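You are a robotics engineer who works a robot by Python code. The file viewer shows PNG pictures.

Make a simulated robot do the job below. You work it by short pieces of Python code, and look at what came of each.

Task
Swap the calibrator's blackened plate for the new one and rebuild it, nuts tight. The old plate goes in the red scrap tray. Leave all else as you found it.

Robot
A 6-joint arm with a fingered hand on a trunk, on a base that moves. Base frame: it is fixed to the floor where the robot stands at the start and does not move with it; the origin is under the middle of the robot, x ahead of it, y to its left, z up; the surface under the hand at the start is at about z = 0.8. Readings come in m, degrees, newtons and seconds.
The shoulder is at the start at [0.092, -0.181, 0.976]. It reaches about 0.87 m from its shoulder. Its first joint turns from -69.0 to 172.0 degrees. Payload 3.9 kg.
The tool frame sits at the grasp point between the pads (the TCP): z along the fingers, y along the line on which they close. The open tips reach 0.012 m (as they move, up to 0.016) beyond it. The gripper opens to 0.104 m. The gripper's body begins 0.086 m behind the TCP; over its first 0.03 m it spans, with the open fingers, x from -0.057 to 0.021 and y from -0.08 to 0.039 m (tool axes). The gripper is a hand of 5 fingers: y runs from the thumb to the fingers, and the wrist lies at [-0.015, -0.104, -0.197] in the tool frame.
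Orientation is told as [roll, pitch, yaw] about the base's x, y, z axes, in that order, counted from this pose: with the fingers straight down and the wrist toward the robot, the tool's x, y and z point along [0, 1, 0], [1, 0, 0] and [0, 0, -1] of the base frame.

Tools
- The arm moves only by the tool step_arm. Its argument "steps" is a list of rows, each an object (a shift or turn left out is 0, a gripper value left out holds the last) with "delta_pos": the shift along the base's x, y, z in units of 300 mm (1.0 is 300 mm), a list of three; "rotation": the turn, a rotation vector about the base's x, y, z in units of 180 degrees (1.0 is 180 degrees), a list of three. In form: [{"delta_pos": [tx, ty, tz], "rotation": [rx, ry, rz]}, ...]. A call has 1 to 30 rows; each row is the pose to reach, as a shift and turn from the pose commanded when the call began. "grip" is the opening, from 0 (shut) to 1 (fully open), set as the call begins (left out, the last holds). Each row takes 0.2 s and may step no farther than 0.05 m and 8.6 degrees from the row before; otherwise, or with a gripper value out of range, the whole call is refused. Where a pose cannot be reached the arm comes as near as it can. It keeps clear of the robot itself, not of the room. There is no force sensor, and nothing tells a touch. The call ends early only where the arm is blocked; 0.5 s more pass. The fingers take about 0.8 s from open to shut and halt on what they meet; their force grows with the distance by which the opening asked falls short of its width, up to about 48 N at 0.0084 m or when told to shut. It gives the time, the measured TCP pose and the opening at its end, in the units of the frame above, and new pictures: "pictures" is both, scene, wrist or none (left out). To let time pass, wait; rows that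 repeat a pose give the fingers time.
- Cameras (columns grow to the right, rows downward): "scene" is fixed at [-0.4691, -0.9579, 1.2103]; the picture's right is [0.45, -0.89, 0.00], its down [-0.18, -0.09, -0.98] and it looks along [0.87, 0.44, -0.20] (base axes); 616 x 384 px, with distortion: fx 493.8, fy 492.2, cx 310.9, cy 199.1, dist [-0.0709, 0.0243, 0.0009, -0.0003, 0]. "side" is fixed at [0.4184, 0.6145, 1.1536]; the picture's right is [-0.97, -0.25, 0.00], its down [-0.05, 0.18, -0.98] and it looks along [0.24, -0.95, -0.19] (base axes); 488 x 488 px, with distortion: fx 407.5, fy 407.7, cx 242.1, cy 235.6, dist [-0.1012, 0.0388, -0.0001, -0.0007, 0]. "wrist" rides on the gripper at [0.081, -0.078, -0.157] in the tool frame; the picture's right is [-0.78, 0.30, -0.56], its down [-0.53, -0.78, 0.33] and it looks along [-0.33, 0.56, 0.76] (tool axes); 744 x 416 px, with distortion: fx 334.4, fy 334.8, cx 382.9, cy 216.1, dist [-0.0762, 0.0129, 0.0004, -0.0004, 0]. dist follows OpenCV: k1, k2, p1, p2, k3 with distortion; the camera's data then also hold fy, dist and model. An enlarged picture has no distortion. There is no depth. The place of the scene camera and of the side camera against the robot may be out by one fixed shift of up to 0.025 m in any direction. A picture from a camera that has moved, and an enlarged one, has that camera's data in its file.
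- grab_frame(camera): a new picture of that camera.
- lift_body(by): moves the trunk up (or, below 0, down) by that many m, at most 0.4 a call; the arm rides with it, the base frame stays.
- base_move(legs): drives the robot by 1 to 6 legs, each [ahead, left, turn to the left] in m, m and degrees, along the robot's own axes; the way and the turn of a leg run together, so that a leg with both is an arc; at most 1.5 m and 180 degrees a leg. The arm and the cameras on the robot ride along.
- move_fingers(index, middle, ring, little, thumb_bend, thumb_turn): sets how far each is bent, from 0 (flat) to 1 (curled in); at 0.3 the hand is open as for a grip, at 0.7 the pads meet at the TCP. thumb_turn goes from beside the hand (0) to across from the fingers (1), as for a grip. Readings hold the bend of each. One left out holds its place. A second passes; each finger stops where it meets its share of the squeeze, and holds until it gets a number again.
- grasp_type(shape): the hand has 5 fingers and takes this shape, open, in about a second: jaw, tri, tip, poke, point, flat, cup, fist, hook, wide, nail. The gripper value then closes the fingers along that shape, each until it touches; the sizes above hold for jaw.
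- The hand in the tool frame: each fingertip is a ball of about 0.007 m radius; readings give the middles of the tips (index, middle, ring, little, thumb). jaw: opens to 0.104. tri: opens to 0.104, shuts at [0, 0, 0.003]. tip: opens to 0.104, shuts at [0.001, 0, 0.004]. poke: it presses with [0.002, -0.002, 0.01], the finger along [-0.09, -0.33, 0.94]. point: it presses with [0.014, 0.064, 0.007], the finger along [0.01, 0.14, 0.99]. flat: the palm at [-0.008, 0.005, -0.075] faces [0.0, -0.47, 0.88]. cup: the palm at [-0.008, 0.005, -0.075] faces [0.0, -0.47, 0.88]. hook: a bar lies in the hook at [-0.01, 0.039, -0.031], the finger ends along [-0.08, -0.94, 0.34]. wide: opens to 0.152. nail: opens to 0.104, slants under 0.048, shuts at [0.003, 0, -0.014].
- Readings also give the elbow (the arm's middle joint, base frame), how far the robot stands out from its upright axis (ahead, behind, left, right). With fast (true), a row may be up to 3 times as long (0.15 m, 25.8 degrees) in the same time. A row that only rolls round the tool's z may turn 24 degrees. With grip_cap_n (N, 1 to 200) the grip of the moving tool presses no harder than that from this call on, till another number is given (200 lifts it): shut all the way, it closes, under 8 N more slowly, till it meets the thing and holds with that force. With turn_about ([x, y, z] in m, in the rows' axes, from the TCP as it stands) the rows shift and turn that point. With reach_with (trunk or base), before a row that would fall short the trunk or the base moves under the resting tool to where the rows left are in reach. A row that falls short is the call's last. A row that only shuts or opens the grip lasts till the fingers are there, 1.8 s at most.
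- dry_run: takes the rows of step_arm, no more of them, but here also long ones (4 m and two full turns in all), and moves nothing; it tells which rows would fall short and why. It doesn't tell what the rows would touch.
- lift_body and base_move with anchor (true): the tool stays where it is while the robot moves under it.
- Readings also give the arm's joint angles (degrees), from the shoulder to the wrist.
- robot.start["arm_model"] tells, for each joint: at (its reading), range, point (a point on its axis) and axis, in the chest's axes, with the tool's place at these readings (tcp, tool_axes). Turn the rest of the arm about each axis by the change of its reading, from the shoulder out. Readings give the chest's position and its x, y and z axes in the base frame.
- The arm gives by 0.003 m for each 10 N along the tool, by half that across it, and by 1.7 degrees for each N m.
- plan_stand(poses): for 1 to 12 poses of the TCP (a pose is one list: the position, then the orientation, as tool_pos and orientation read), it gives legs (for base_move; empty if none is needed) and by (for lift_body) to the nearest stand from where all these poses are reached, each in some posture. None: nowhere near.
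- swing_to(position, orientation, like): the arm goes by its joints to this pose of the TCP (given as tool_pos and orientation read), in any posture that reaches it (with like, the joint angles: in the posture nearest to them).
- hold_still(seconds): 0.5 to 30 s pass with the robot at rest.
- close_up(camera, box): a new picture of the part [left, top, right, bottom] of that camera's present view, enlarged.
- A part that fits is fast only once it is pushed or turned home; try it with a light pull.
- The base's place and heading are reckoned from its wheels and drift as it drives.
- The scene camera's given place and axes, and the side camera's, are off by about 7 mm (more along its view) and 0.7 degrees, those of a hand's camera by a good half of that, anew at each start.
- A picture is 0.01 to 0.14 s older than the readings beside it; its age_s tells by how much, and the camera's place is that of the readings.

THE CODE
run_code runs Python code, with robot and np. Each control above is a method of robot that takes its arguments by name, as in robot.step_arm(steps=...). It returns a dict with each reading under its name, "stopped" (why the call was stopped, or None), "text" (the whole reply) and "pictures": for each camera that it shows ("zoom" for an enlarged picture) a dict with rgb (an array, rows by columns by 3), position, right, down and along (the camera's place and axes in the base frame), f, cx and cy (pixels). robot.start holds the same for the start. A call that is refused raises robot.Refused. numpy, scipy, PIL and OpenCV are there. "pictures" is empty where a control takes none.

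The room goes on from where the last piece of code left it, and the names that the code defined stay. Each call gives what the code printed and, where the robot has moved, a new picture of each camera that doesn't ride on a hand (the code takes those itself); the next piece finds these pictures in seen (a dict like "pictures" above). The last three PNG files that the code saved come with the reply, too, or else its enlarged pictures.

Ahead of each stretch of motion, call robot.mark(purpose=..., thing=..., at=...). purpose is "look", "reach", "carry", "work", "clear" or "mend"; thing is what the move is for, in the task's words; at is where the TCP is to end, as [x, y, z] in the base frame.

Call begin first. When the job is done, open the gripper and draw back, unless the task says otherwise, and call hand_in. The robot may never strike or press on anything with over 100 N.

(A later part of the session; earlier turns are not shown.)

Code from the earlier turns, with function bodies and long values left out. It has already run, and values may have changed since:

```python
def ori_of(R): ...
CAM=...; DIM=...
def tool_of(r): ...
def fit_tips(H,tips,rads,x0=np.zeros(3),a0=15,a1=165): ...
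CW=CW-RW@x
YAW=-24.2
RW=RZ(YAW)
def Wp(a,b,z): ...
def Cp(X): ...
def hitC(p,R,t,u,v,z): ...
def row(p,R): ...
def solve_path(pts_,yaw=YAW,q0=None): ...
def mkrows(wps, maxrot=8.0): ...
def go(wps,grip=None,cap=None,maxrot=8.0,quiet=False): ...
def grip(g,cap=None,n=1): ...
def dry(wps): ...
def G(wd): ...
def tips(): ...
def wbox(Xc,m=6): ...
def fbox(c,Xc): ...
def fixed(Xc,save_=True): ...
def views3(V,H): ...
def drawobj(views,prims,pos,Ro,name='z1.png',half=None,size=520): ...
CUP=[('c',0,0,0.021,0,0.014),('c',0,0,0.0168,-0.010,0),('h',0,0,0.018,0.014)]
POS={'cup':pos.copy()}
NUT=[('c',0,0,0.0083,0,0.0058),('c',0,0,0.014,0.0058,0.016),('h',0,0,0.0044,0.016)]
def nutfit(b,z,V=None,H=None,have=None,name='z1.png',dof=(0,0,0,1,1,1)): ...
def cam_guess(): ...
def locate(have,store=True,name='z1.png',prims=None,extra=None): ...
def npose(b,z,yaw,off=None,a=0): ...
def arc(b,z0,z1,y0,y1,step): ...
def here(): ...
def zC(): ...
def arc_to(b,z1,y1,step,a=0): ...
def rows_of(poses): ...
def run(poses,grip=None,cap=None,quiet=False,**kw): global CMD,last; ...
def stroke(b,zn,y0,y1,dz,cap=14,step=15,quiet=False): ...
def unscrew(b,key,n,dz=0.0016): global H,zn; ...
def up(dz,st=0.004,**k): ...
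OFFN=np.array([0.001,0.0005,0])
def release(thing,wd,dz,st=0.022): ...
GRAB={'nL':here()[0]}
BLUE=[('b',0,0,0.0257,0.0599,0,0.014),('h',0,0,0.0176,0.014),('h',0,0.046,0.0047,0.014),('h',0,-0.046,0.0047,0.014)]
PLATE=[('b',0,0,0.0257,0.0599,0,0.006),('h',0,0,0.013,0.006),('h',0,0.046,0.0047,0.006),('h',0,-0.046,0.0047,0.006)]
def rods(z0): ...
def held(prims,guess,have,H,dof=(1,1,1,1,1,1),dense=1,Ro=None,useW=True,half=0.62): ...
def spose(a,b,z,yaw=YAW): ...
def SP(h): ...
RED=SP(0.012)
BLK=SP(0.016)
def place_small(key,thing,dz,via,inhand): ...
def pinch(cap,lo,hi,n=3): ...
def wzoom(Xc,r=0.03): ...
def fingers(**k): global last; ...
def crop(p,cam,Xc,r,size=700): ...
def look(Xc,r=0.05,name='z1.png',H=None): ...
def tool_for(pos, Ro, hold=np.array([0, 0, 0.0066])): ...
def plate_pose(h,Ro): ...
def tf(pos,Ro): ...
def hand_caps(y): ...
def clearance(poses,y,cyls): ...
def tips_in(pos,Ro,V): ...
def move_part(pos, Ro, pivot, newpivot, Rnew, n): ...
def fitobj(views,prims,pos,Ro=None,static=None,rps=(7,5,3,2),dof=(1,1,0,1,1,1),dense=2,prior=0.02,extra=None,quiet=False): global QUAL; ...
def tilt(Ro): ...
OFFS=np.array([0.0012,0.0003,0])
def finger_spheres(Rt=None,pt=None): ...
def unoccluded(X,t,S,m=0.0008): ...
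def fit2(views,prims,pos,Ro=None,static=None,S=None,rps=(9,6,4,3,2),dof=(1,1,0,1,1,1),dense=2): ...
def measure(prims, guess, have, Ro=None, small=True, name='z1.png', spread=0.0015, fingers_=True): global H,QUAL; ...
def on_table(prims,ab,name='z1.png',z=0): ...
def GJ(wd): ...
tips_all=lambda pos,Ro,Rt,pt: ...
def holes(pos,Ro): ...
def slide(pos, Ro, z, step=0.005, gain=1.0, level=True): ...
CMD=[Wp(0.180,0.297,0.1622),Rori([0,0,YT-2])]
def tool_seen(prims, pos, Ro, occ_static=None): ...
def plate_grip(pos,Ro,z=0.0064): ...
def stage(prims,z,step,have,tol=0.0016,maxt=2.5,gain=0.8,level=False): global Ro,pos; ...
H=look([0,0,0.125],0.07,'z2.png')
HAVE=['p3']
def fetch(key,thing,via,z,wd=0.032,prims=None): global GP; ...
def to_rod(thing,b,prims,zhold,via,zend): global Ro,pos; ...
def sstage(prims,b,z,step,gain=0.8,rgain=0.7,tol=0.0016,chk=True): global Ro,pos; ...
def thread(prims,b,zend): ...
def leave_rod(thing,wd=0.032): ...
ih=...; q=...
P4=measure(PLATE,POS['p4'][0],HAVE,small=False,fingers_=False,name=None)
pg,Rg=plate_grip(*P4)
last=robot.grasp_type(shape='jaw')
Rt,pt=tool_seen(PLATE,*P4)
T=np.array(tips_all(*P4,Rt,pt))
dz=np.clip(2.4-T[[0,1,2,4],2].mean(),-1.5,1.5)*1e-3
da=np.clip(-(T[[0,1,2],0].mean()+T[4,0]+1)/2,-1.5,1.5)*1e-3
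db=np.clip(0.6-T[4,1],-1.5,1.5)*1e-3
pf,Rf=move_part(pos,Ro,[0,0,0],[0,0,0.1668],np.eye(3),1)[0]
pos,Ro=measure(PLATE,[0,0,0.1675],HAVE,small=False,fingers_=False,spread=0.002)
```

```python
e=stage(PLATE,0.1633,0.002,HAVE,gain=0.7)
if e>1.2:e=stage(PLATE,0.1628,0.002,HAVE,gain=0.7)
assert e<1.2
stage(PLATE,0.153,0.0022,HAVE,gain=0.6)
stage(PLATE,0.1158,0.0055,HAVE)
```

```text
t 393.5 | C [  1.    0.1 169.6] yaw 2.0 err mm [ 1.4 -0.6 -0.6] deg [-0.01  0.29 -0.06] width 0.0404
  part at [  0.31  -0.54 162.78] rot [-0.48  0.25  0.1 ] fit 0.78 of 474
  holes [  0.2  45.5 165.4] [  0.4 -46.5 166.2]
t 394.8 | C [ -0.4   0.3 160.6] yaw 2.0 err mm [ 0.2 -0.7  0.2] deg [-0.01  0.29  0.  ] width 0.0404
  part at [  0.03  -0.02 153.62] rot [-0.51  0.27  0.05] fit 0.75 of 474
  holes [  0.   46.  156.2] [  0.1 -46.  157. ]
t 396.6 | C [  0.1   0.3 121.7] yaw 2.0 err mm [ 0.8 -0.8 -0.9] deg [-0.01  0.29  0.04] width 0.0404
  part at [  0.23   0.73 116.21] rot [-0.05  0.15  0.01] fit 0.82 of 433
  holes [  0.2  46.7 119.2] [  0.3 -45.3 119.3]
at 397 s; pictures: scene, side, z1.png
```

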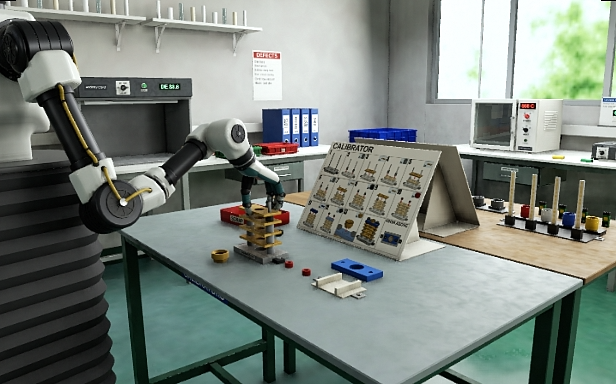

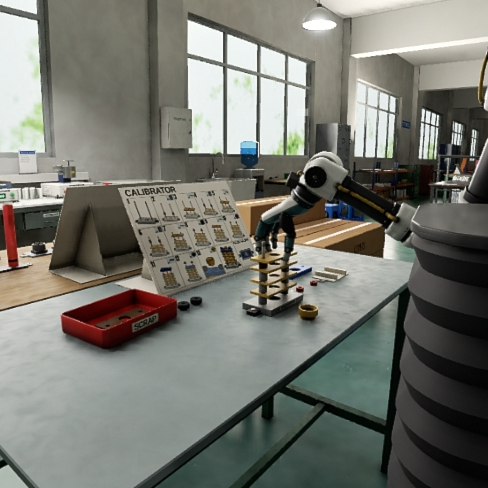

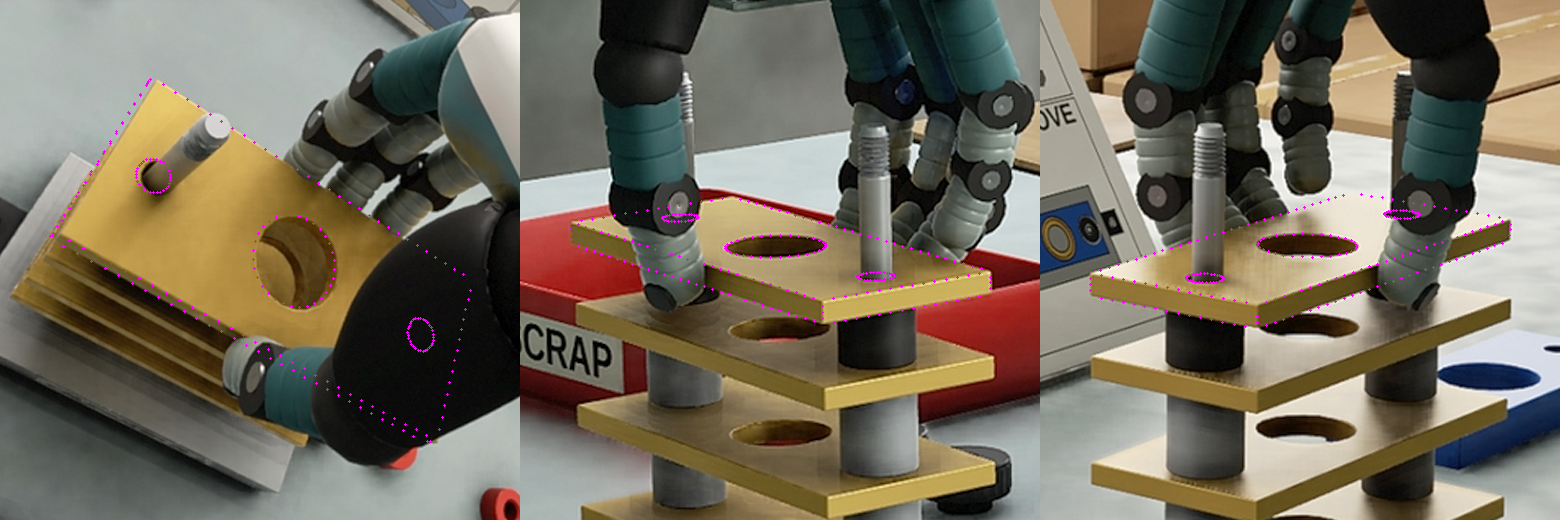

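```python
for k in ('rL','rR'):
    print(k);o=on_table(RED,POS[k],name='z1.png' if k=='rL' else 'z2.png')
p=robot.grab_frame(camera='scene')['pictures']['scene']
from PIL import Image
q=robot.grab_frame(camera='side')['pictures']['side']
im=Image.new('RGB',(616+488,488));im.paste(Image.fromarray(p['rgb']),(0,0));im.paste(Image.fromarray(q['rgb']),(616,0));im.save('z3.png')
print(OFFS,OFFN,GRAB)
```

```text
rL
   scene [   0.6 -123.    -0.2] fit 0.86 of 189
   side [   1.  -123.3   -0.2] fit 0.82 of 189
   wrist [   1.2 -123.3   -0.2] fit 0.00 of 0
rR
   scene [  -1.8 -192.9   -0.2] fit 0.82 of 188
   side [  -1.6 -193.    -0.2] fit 0.86 of 188
   wrist [  -2.9 -193.    -0.2] fit 0.52 of 188
[0.0012 0.0003 0.    ] [0.001  0.0005 0.    ] {'nL': (array([ 0.7658, -0.2032,  0.8143]), array([[ 0.4099,  0.9121,  0.    ],
       [ 0.9121, -0.4099,  0.    ],
       [ 0.    ,  0.    , -1.    ]])), 'nR': (array([ 0.7486, -0.2415,  0.8146]), array([[ 0.4099,  0.9121,  0.    ],
       [ 0.9121, -0.4099,  0.    ],
       [ 0.    ,  0.    , -1.    ]])), 'blue': (array([ 0.5565, -0.5641,  0.8124]), array([[ 0.4099,  0.9121,  0.    ],
       [ 0.9121, -0.4099,  0.    ],
       [ 0.    ,  0.    , -1.    ]])), 'rR': (array([ 0.4925, -0.4695,  0.8118]), array([[ 0.4099,  0.9121,  0.    ],
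       [ 0.9121, -0.4099,  0.    ],
       [ 0.    ,  0.    , -1.    ]])), 'rL': (array([ 0.5228, -0.4051,  0.8119]), array([[ 0.4099,  0.9121,  0.    ],
       [ 0.9121, -0.4099,  0.    ],
       [ 0.    ,  0.    , -1.    ]])), 'kR': (array([ 0.6241, -0.4994,  0.8122]), array([[ 0.4099,  0.9121,  0.    ],
       [ 0.9121, -0.4099,  0.    ],
       [ 0.    ,  0.    , -1.    ]])), 'kL': (array([ 0.5718, -0.4778,  0.8144]), array([[ 0.4099,  0.9121,  0.    ],
       [ 0.9121, -0.4099,  0.    ],
       [ 0.    ,  0.    , -1.    ]]))}
at 397 s; pictures: z1.png, z2.png, z3.png
```

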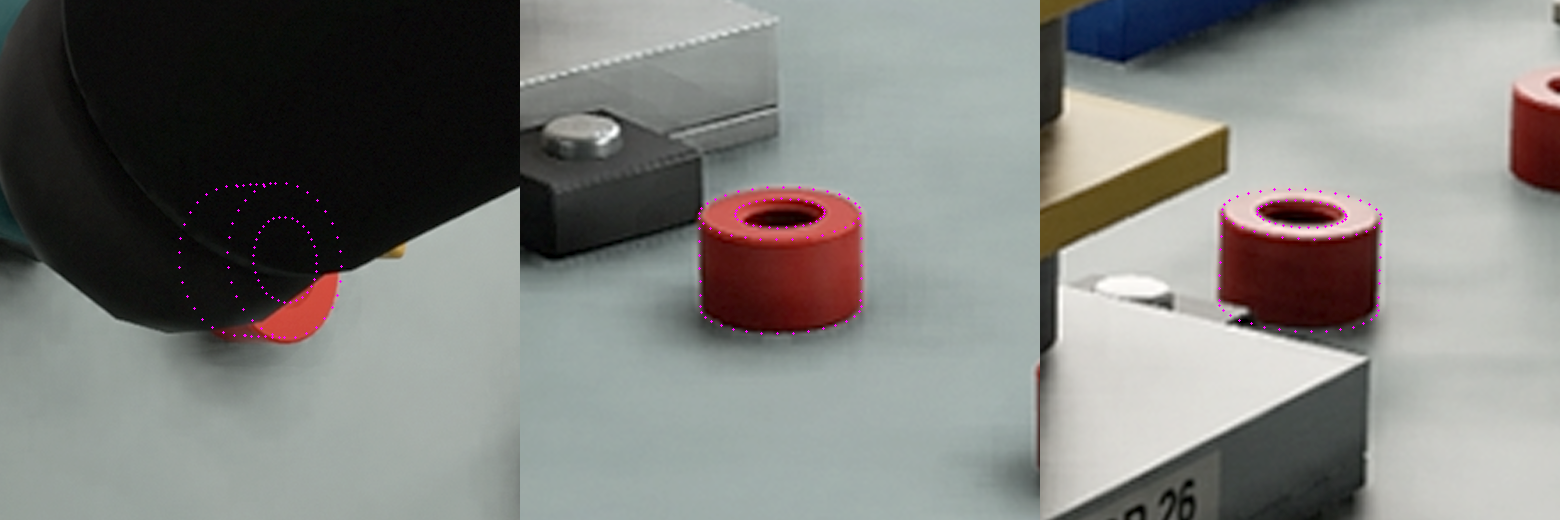

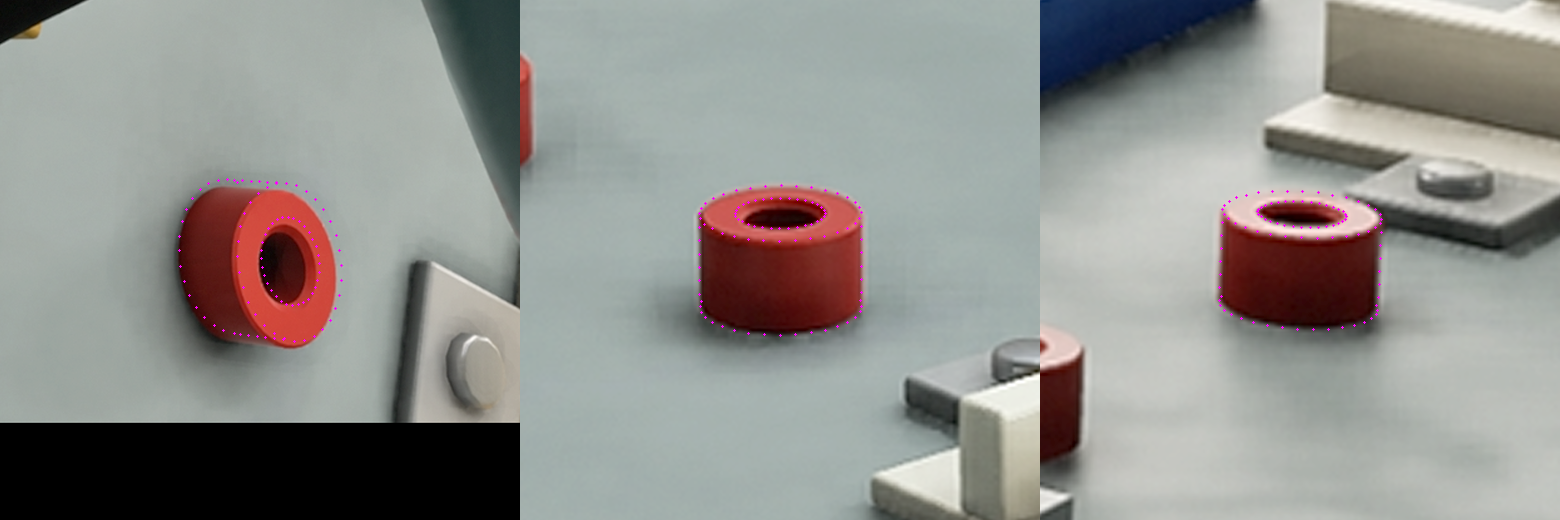

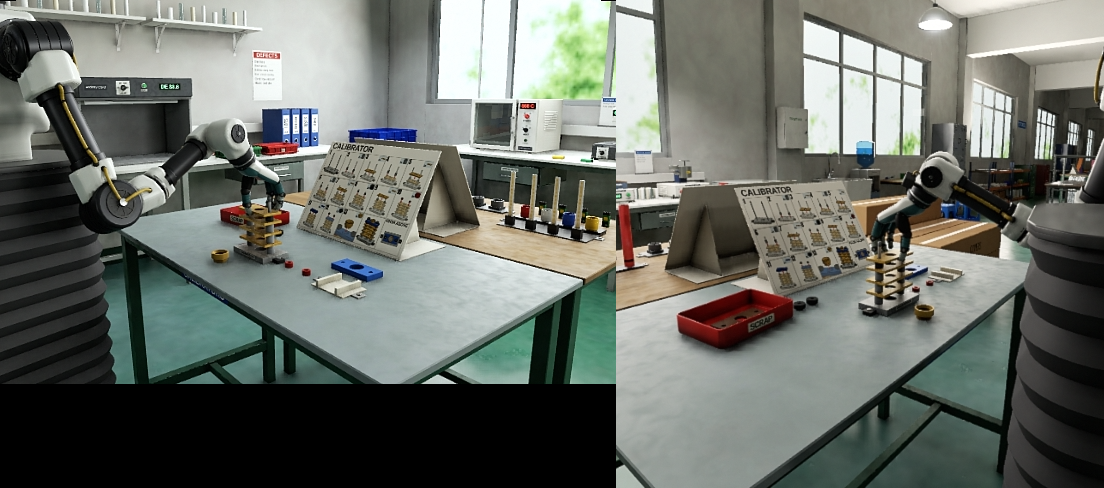

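```python
z=robot.close_up(camera='scene',box=[295,135,445,265])['pictures']['zoom'];Image.fromarray(z['rgb']).save('z1.png');print(z['rgb'].shape)
z=robot.close_up(camera='side',box=[115,175,270,300])['pictures']['zoom'];Image.fromarray(z['rgb']).save('z2.png')
z=robot.close_up(camera='scene',box=[215,190,305,275])['pictures']['zoom'];Image.fromarray(z['rgb']).save('z3.png')
print(RED,BLK,NUT,CUP,BLUE,DIM)
```

```text
(385, 616, 3)
[('c', 0, 0, 0.0099, 0, 0.012), ('h', 0, 0, 0.0055, 0.012)] [('c', 0, 0, 0.0099, 0, 0.016), ('h', 0, 0, 0.0055, 0.016)] [('c', 0, 0, 0.0083, 0, 0.0058), ('c', 0, 0, 0.014, 0.0058, 0.016), ('h', 0, 0, 0.0044, 0.016)] [('c', 0, 0, 0.021, 0, 0.014), ('c', 0, 0, 0.0168, -0.01, 0), ('h', 0, 0, 0.018, 0.014)] [('b', 0, 0, 0.0257, 0.0599, 0, 0.014), ('h', 0, 0, 0.0176, 0.014), ('h', 0, 0.046, 0.0047, 0.014), ('h', 0, -0.046, 0.0047, 0.014)] {'bx': 0.0398, 'by': 0.07, 'bz': 0.016, 'px': 0.0257, 'py': 0.0599, 't': 0.006, 'g': 0.022, 'k': 0.016, 'r': 0.012, 'bl': 0.014, 's': 0.046, 'rs': 0.0098, 'rn': 0.014, 'rh': 0.0083, 'hh': 0.0058, 'hn': 0.016, 'rc': 0.021, 'hc': 0.014, 'hole': 0.013, 'rnh': 0.0044}
at 397 s; pictures: z1.png, z2.png, z3.png
```

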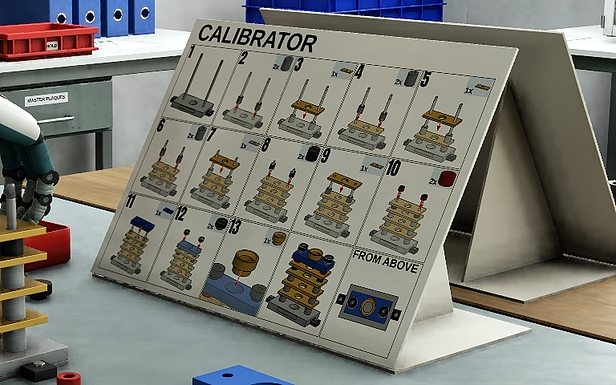

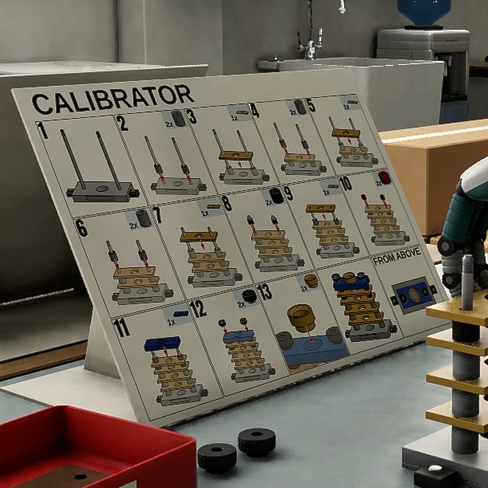

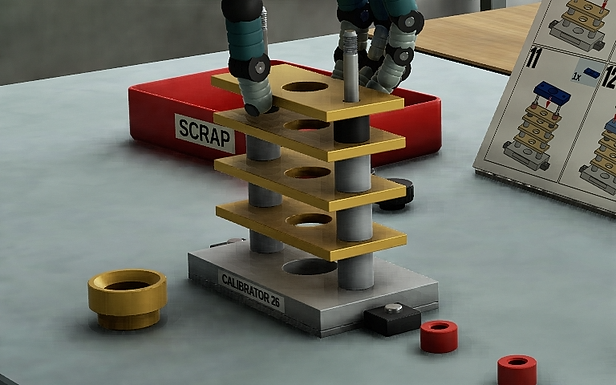

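```python
p=CMD[0].copy();robot.mark(purpose='clear',thing='top brass plate',at=Wp(0,0,0.19).tolist())
run([(p-[0,0,0.0005],CMD[1])]*2+mkrows([(p+[0,0,0.008],CMD[1],0.008),(Wp(0,0,0.19),YAW,0.022)]),grip=GJ(0.066))
HAVE.append('p4')
pos,Ro=measure(PLATE,[0,0,0.116],['p3','kL','kR'],small=False,fingers_=False);print(holes(pos,Ro))
```

```text
t 399.0 | C [  0.7   1.  189.7] yaw 0.0 err mm [ 0.7  1.  -0.3] deg [ 0.5  0.1 -0. ] width 0.0678
  part at [  0.04   0.46 116.16] rot [-0.01 -0.11  0.23] fit 0.96 of 433
(array([ -0.1,  46.5, 119.2]), array([  0.2, -45.5, 119.2]))
at 399 s; pictures: scene, side, z1.png
```

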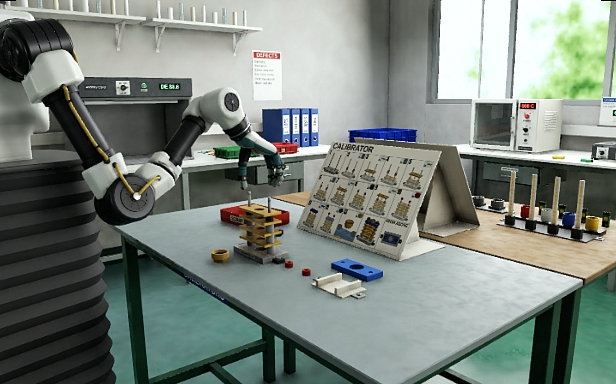

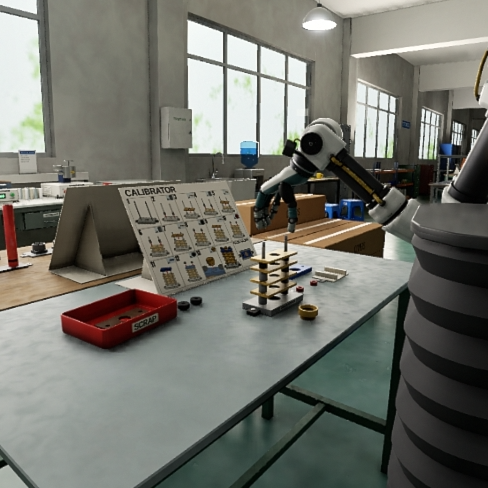

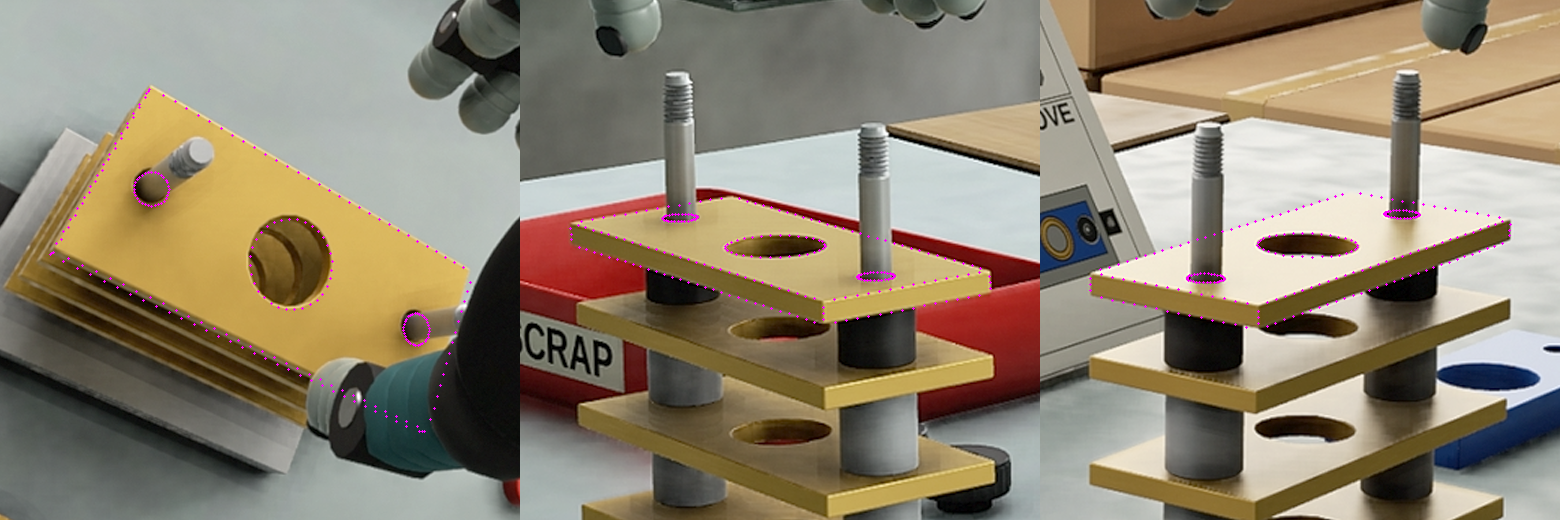

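```python
POS['rL']=np.array([0.0008,-0.1232,0]);POS['rR']=np.array([-0.0016,-0.193,0])
robot.mark(purpose='reach',thing='red spacer',at=spose(*POS['rL'][:2],0.0135).tolist())
last=robot.grasp_type(shape='tri')
ih,f=fetch('rL','red spacer',[(Wp(0.03,-0.04,0.19),YAW,0.035),(Wp(0.02,-0.12,0.17),YAW,0.04),(Wp(0.005,-0.125,0.09),YAW,0.04)],0.0137,prims=RED)
fixed([0.001,-0.123,0.01],True)
```

```text
t 403.2 | C [  -1.7 -124.1   14.2] yaw 0.0 err mm [-2.2  0.3  0.5] deg [0.1 0.  0. ] width 0.0325
  part in tool [ 0.3  2.  14.3] fit 0.56
at 403 s; pictures: scene, side, z2.png, z3.png
```

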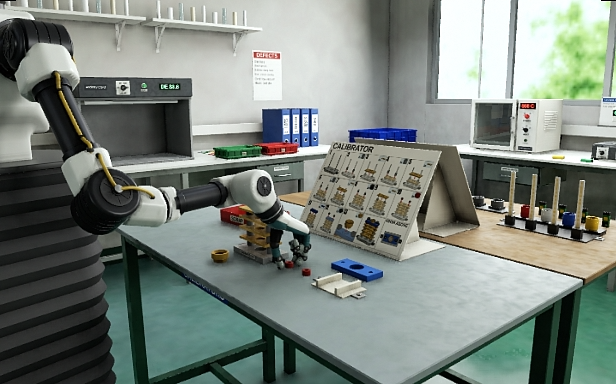

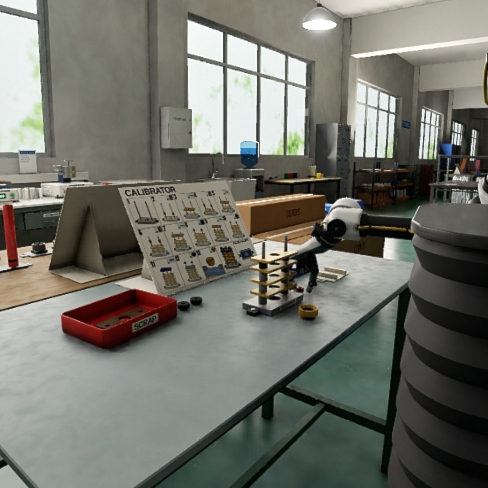

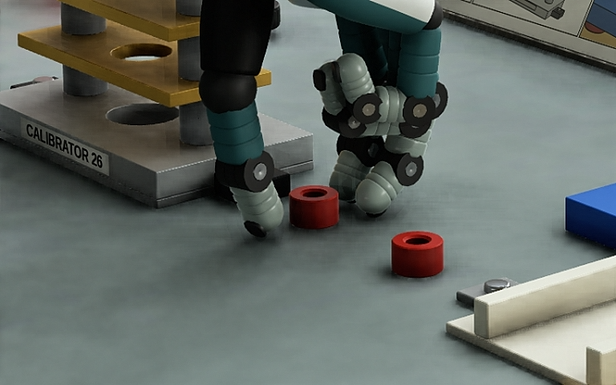

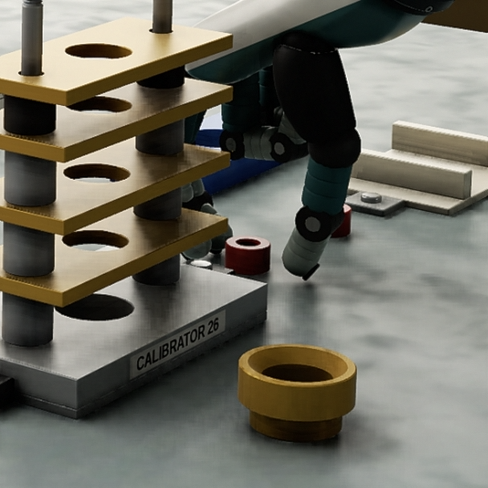

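```python
pinch(9,0.006,0.018)
to_rod('red spacer',0.046,RED,0.0137,[(Wp(0.005,-0.125,0.09),YAW,0.035),(Wp(0.02,-0.12,0.17),YAW,0.04),(Wp(0.025,-0.06,0.198),YAW,0.04)],0.122)
```

```text
t 405.2 | C [  -1.6 -124.    14.4] yaw 0.0 err mm [-2.1  0.4  0.7] deg [0.1 0.  0. ] width 0.0128
[[8.7, 11.4, 3.5], [-8.1, 10.3, 4.4], [-25.1, -6.9, -63.5], [-35.8, -7.2, -67.5], [0.5, -15.0, 2.7]]
t 409.2 | C [  0.4  44.2 181. ] yaw 0.0 err mm [ 0.7 -0.6 -0.2] deg [0.1 0.  0. ] width 0.012
[[8.7, 11.4, 3.5], [-9.6, 9.5, 4.3], [-25.4, -3.9, -66.7], [-38.0, -5.7, -70.7], [0.1, -14.2, 1.2]]
  part at [  0.77  44.64 168.08] rot [-0.34  0.98  0.  ] fit 0.83 of 112
at 409 s; pictures: scene, side, z1.png
```

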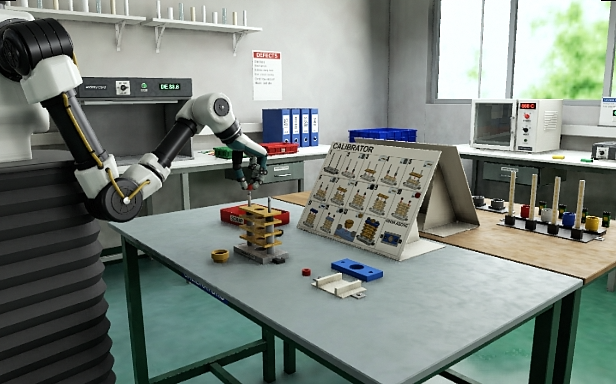

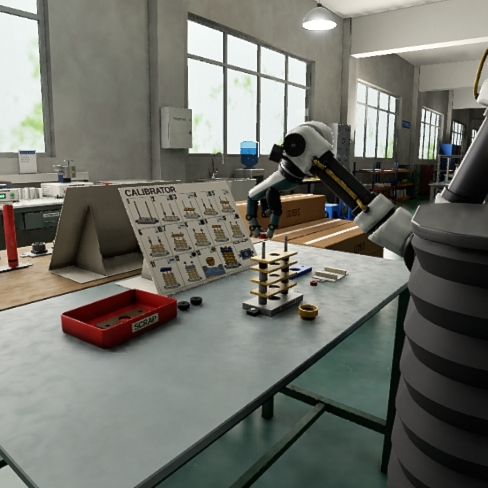

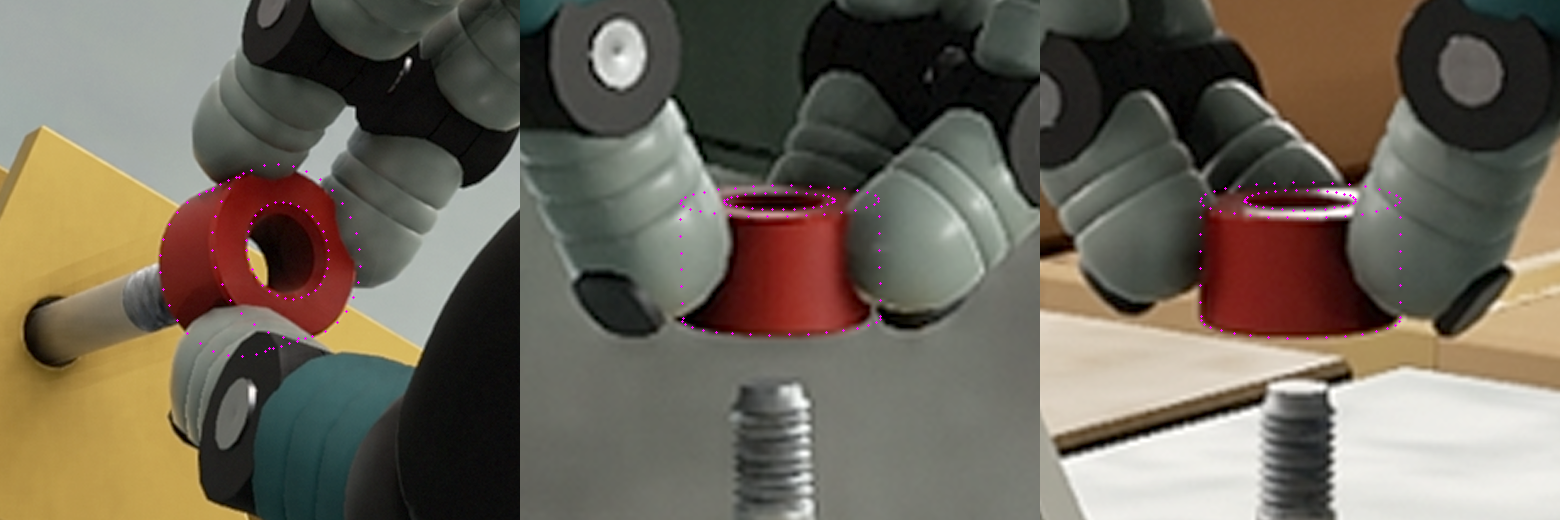

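```python
thread(RED,0.046,0.1222)
```

```text
t 409.9 | C [ -1.   46.7 176.4] yaw 0.0 err mm [-0.1  0.8 -0.4] deg [0.1 0.  0. ] width 0.012
  part at [  0.09  45.6  163.61] rot [-0.6   1.06  0.  ] fit 0.83 of 114
t 411.6 | C [ -0.5  46.2 162.2] yaw 0.0 err mm [ 0.4  0.1 -0. ] deg [0.1 0.  0. ] width 0.0121
  part at [ -1.01  46.68 149.44] rot [0.11 1.41 0.01] fit 0.85 of 130
t 412.9 | C [ -0.7  45.2 134.9] yaw 0.0 err mm [-0.4 -0.6 -0.5] deg [ 0.2  0.  -0. ] width 0.0122
  part at [  0.3   45.52 122.56] rot [-1.03  0.93 -0.01] fit 0.79 of 110
at 413 s; pictures: scene, side, z1.png
```

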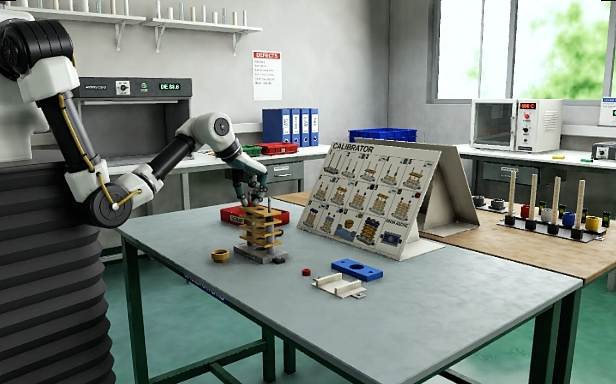

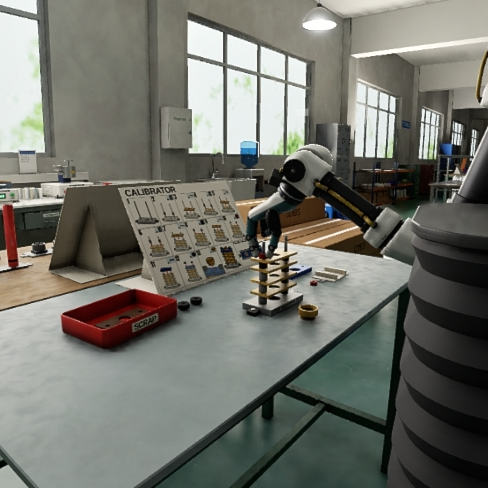

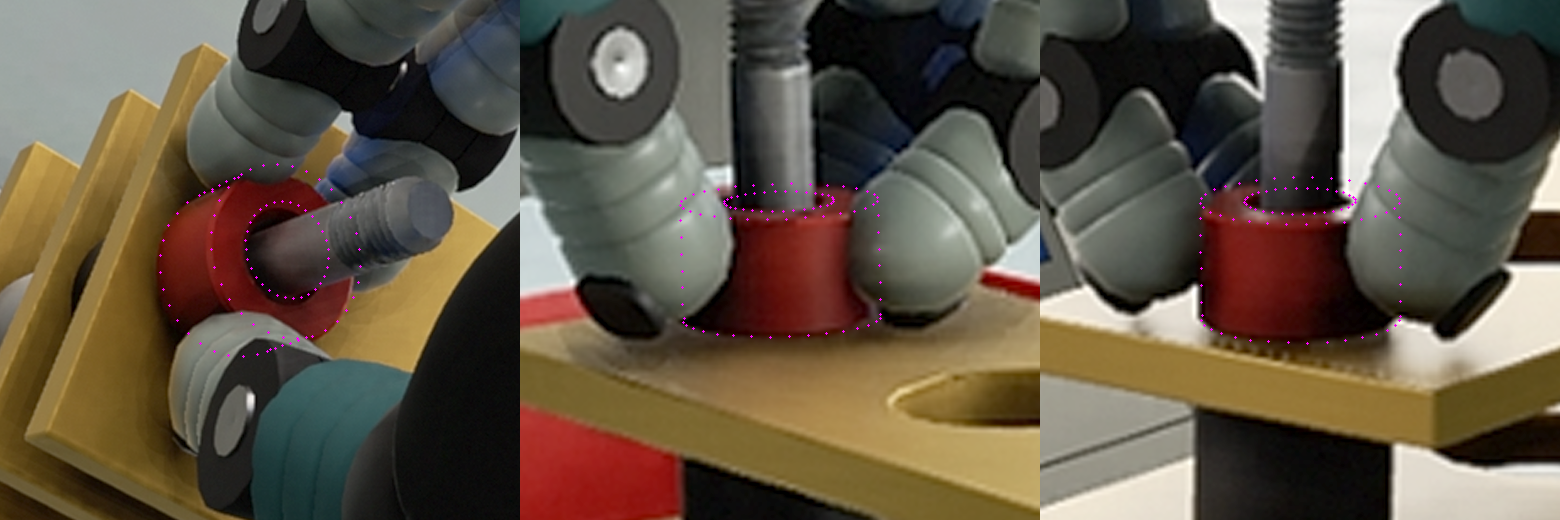

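```python
leave_rod('red spacer');HAVE.append('rL')
ih,f=fetch('rR','red spacer',[(Wp(0.03,-0.04,0.19),YAW,0.04),(Wp(0.035,-0.12,0.175),YAW,0.04),(Wp(0.015,-0.18,0.09),YAW,0.04)],0.0137,prims=RED)
pos,Ro=measure(RED,[0,0.046,0.122],[h for h in HAVE if h!='rL'])
fixed([0.0,-0.193,0.01],True)
```

```text
t 414.8 | C [ -0.2  46.  187.2] yaw 0.0 err mm [0.1 0.3 1.2] deg [ 0.2 -0.1  0. ] width 0.0309
t 418.1 | C [  -3.1 -195.5   14.8] yaw 0.0 err mm [-1.2 -1.3  1.1] deg [ 0.2 -0.   0. ] width 0.0309
  part in tool [ 0.3  2.9 14.9] fit 0.52
  part at [  2.    42.92 121.35] rot [-0.53  0.12 -0.01] fit 0.48 of 323
Traceback (most recent call last):
  File "code109", line 3, in <module>
    pos,Ro=measure(RED,[0,0.046,0.122],[h for h in HAVE if h!='rL'])
           ~~~~~~~^^^^^^^^^^^^^^^^^^^^^^^^^^^^^^^^^^^^^^^^^^^^^^^^^^
  File "code75", line 38, in measure
    R,t=cam_guess();p=wzoom(pos+[0,0,0.005],0.03 if small else 0.06);drawobj([(p,R,t)]+vs,prims,pos,Ro,name,half=1.3 if small else 0.62)
                      ~~~~~^^^^^^^^^^^^^^^^^^^^^^^^^^^^^^^^^^^^^^^^^
  File "code53", line 4, in wzoom
    Xc=np.array(Xc);return zq('wrist',wbox(np.array([Xc+[i*r,j*r,0] for i in(-1,1) for j in(-1,1)]),0))
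                           ~~^^^^^^^^^^^^^^^^^^^^^^^^^^^^^^^^^^^^^^^^^^^^^^^^^^^^^^^^^^^^^^^^^^^^^^^^^^
  File "code16", line 5, in zq
    def zq(cam,box): return robot.close_up(camera=cam,box=box)['pictures']['zoom']
                            ~~~~~~~~~~~~~~^^^^^^^^^^^^^^^^^^^^
Refused: -274 is not a number from 0 to 744
at 418 s; pictures: scene, side, z2.png
```

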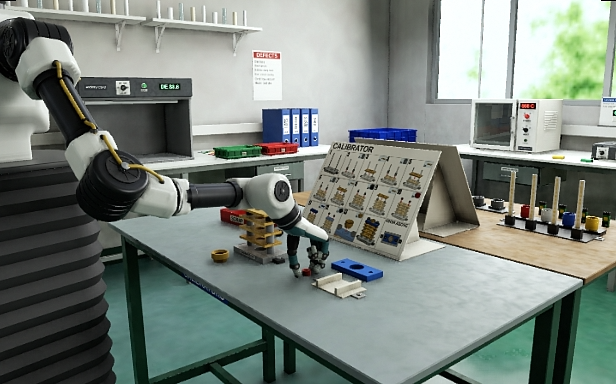

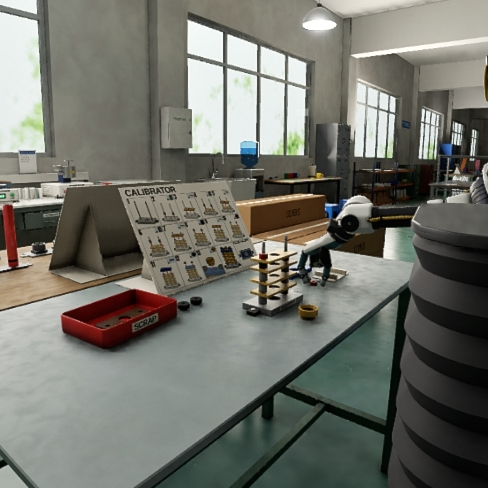

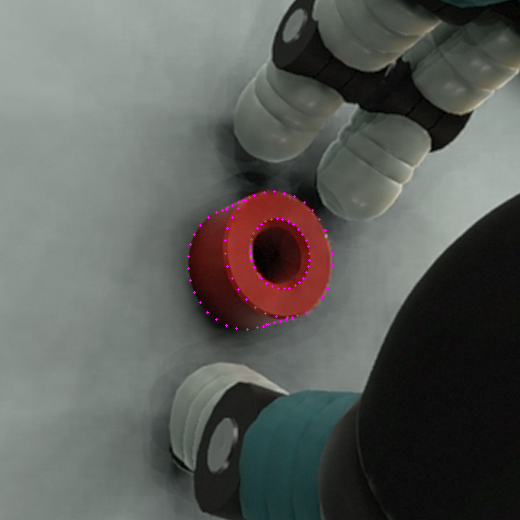

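```python
pinch(9,0.006,0.018)
to_rod('red spacer',-0.046,RED,0.0135,[(Wp(0.015,-0.18,0.09),YAW,0.035),(Wp(0.035,-0.12,0.175),YAW,0.04)],0.122)
```

```text
t 419.9 | C [  -3.2 -195.4   14.7] yaw 0.0 err mm [-1.3 -1.2  1. ] deg [ 0.2 -0.   0. ] width 0.0085
[[9.6, 14.1, 5.2], [-9.0, 9.4, 3.4], [-25.4, -7.2, -61.1], [-35.6, -8.7, -67.9], [-1.3, -10.7, 2.1]]
t 423.5 | C [ -1.1 -47.1 181. ] yaw 0.0 err mm [-0.8  0.1 -0. ] deg [0.1 0.  0. ] width 0.0082
[[9.0, 14.2, 4.0], [-9.0, 9.4, 3.4], [-25.6, -4.1, -66.2], [-36.2, -5.6, -70.4], [-0.1, -11.1, 2.7]]
  part at [ -0.8  -42.87 168.94] rot [0.07 3.73 0.04] fit 0.82 of 118
at 423 s; pictures: scene, side, z1.png
```

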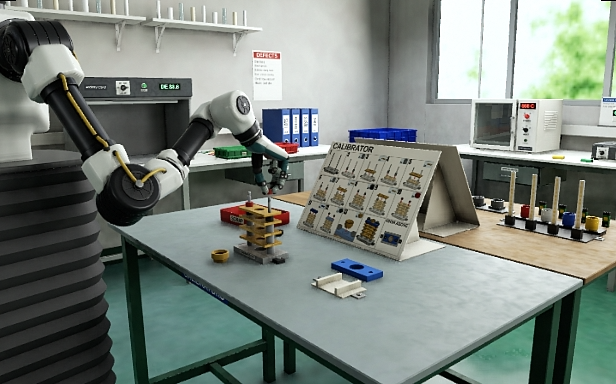

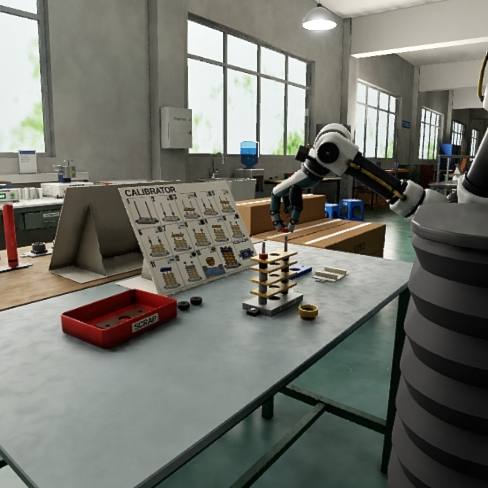

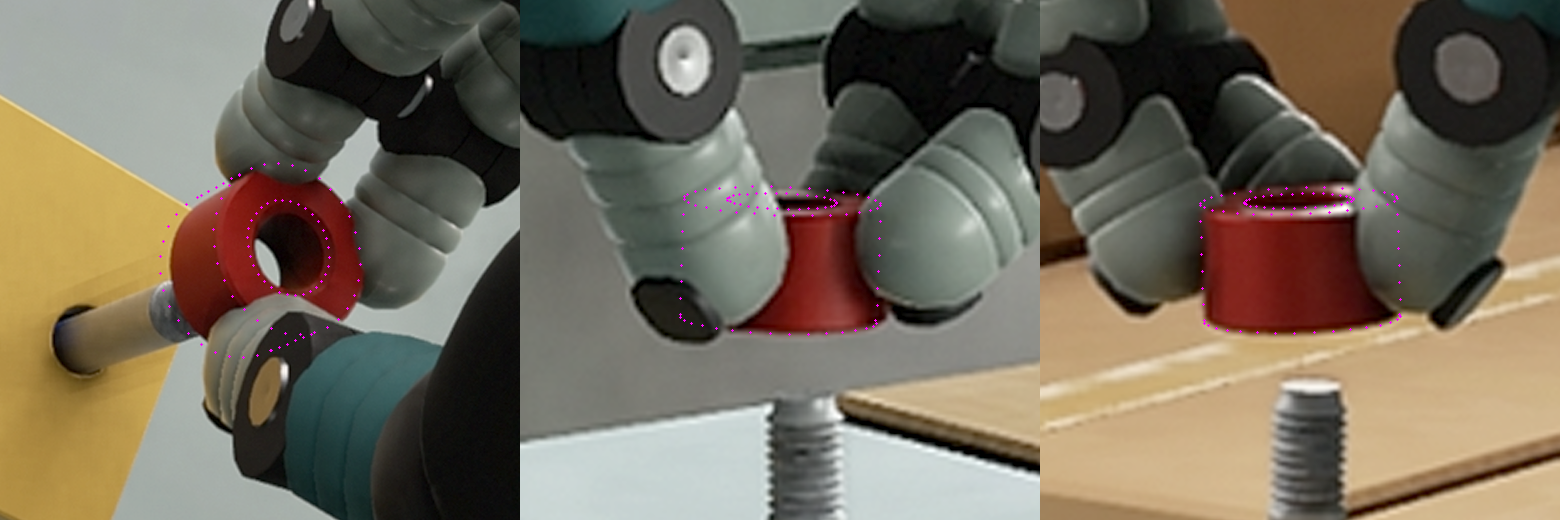

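```python
thread(RED,-0.046,0.1228)
```

```text
t 424.5 | C [ -1.7 -48.9 177.3] yaw 0.0 err mm [-1.5  0.8  1.5] deg [0.05 0.01 0.  ] width 0.0086
  part at [ -0.9  -44.7  163.45] rot [0.58 1.24 0.05] fit 0.79 of 129
t 425.0 | C [ -0.9 -51.  176.1] yaw 0.0 err mm [-1.4 -0.3  0.8] deg [-0.05  0.11 -0.  ] width 0.0086
  part at [ -1.   -46.32 163.01] rot [-0.1   2.06  0.03] fit 0.80 of 137
t 426.4 | C [ -0.2 -51.5 161. ] yaw 0.0 err mm [-1.4 -1.  -0.3] deg [-0.05  0.11 -0.  ] width 0.0086
  part at [  0.14 -47.03 148.86] rot [-0.52 -1.61  0.05] fit 0.83 of 126
t 428.2 | C [  0.7 -50.8 135.8] yaw 0.0 err mm [-0.3 -0.9  0.1] deg [0.05 0.11 0.  ] width 0.0075
  part at [ -0.24 -46.3  123.25] rot [-2.11  2.32  0.06] fit 0.88 of 98
at 428 s; pictures: scene, side, z1.png
```

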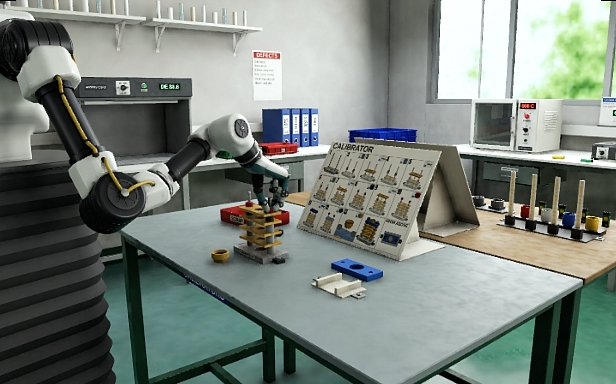

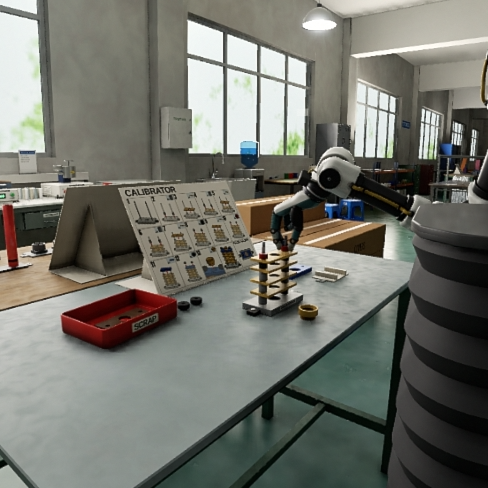

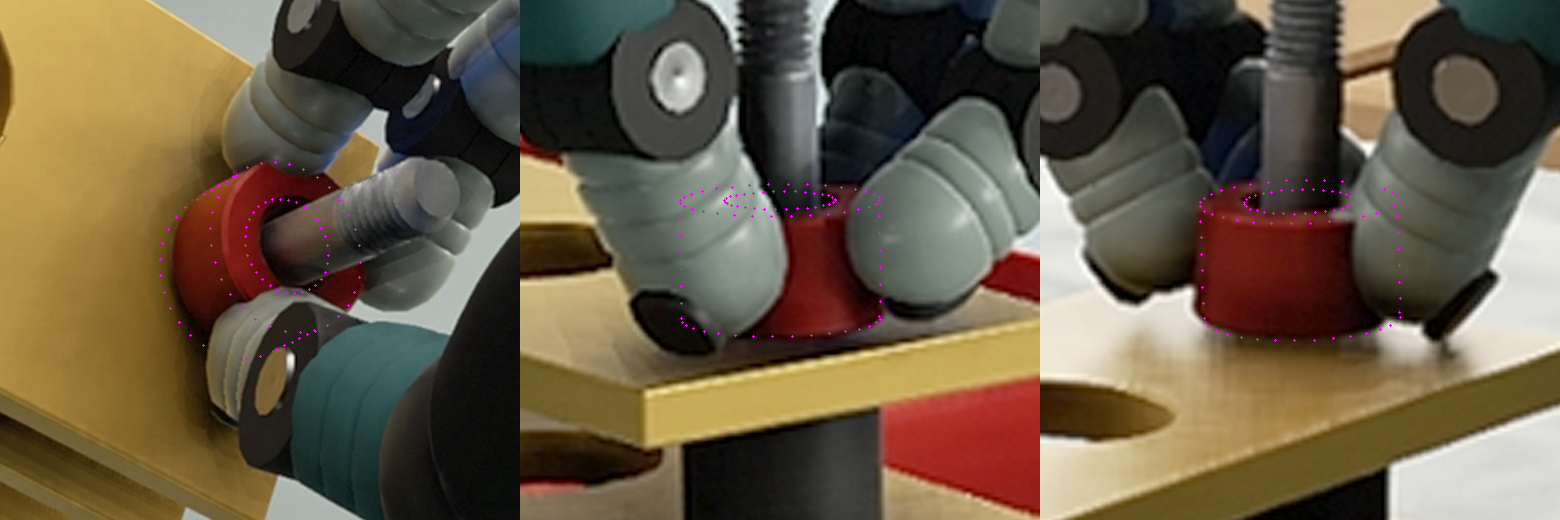

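```python
leave_rod('red spacer');
for k,b in (('rL',0.046),('rR',-0.046)):
    pos,Ro=measure(RED,[0,b,0.122],[h for h in HAVE if h!=k],name=None)
HAVE.append('rR')
pb,Rb=measure(BLUE,POS['blue'][0],HAVE,Ro=POS['blue'][1],small=False,fingers_=False,name=None)
drawobj([(H[c],*CAM[c]) for c in H],BLUE,pb,Rb,'z1.png',half=0.62)
fixed([0,0,0.125],True)
```

```text
t 430.4 | C [  1.9 -50.2 187.4] yaw -0.1 err mm [ 0.8 -0.2  1.4] deg [ 0.  -0.  -0.1] width 0.0331
  part at [ -0.12  46.54 122.3 ] rot [0.73 0.19 0.  ] fit 0.77 of 340
  part at [  0.57 -45.84 122.32] rot [ 0.29  0.2  -0.  ] fit 0.78 of 338
  part at [  97.26 -256.64   -0.26] rot [ 0.08  0.01 -0.05] fit 0.96 of 391
at 430 s; pictures: scene, side, z1.png, z2.png, z3.png
```

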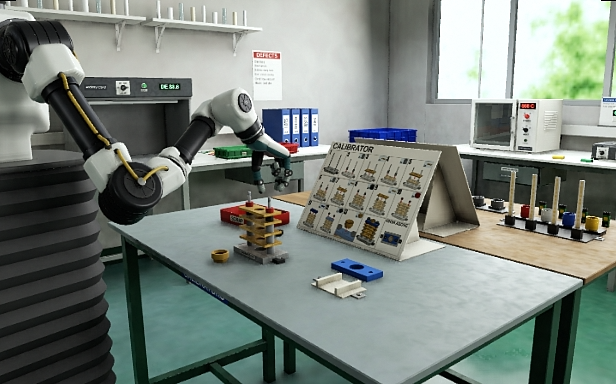

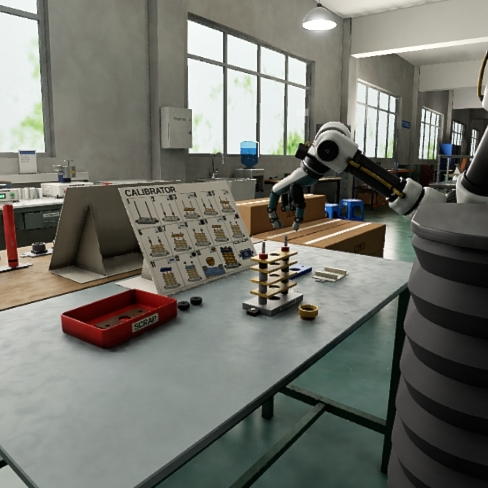

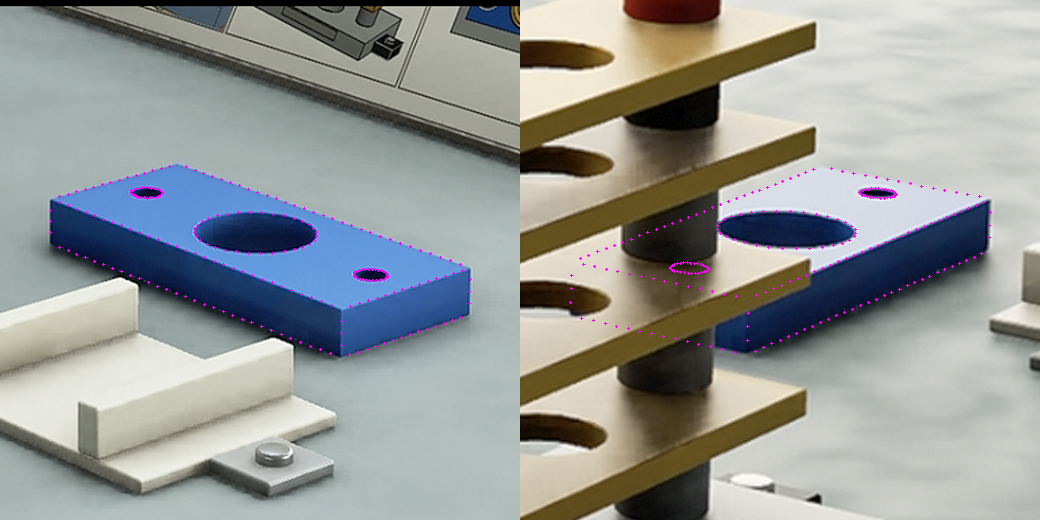

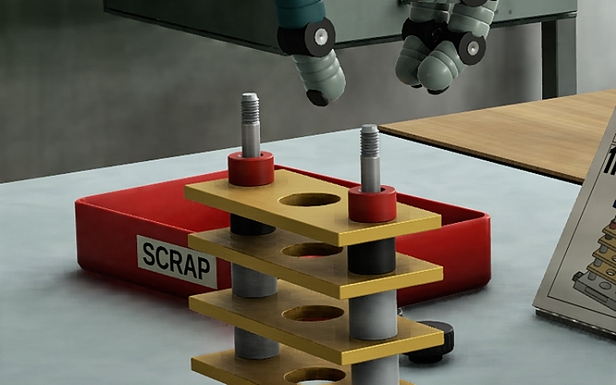

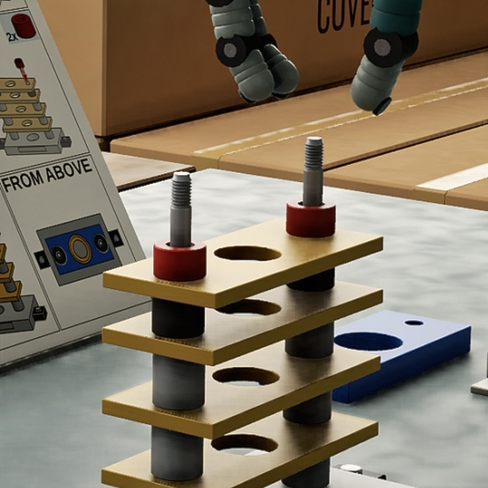

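```python
print(Cp(GRAB['blue'][0]))
POS['blue']=(pb,Rb)
pS=Wp(pb[0],pb[1]+0.0003,0.0137)
robot.mark(purpose='reach',thing='blue top plate',at=pS.tolist())
go([(Wp(0.05,-0.09,0.187),YAW,0.04),(Wp(0.095,-0.225,0.13),YAW,0.045),(pS+[0,0,0.04],YAW,0.03),(pS+[0,0,0.012],YAW,0.015),(pS,YAW,0.005)],grip=G(0.068))
print(tips());print(tool_seen(BLUE,pb,Rb));fixed(pb+[0,0,0.01],True)
```

```text
[ 0.097  -0.255   0.0135]
t 434.1 | C [  97.8 -255.4   13.5] yaw -0.1 err mm [ 0.6  1.  -0.2] deg [ 0.1 -0.  -0.1] width 0.0683
[[8.7, 41.6, 3.9], [-9.1, 42.0, 3.5], [-24.8, -7.7, -55.5], [-36.7, -7.9, -62.2], [0.4, -42.8, 3.5]]
  seen tool in C [  96.6 -257.    12.5] vs cmd [-0.7 -0.7 -1.2] [0.1  0.   0.17] fit 0.82 of 162
(array([[ 0.4072,  0.9133,  0.0007],
       [ 0.9133, -0.4072,  0.0016],
       [ 0.0017,  0.    , -1.    ]]), array([ 0.5553, -0.5658,  0.8114]))
at 434 s; pictures: scene, side, z1.png, z2.png, z3.png
```

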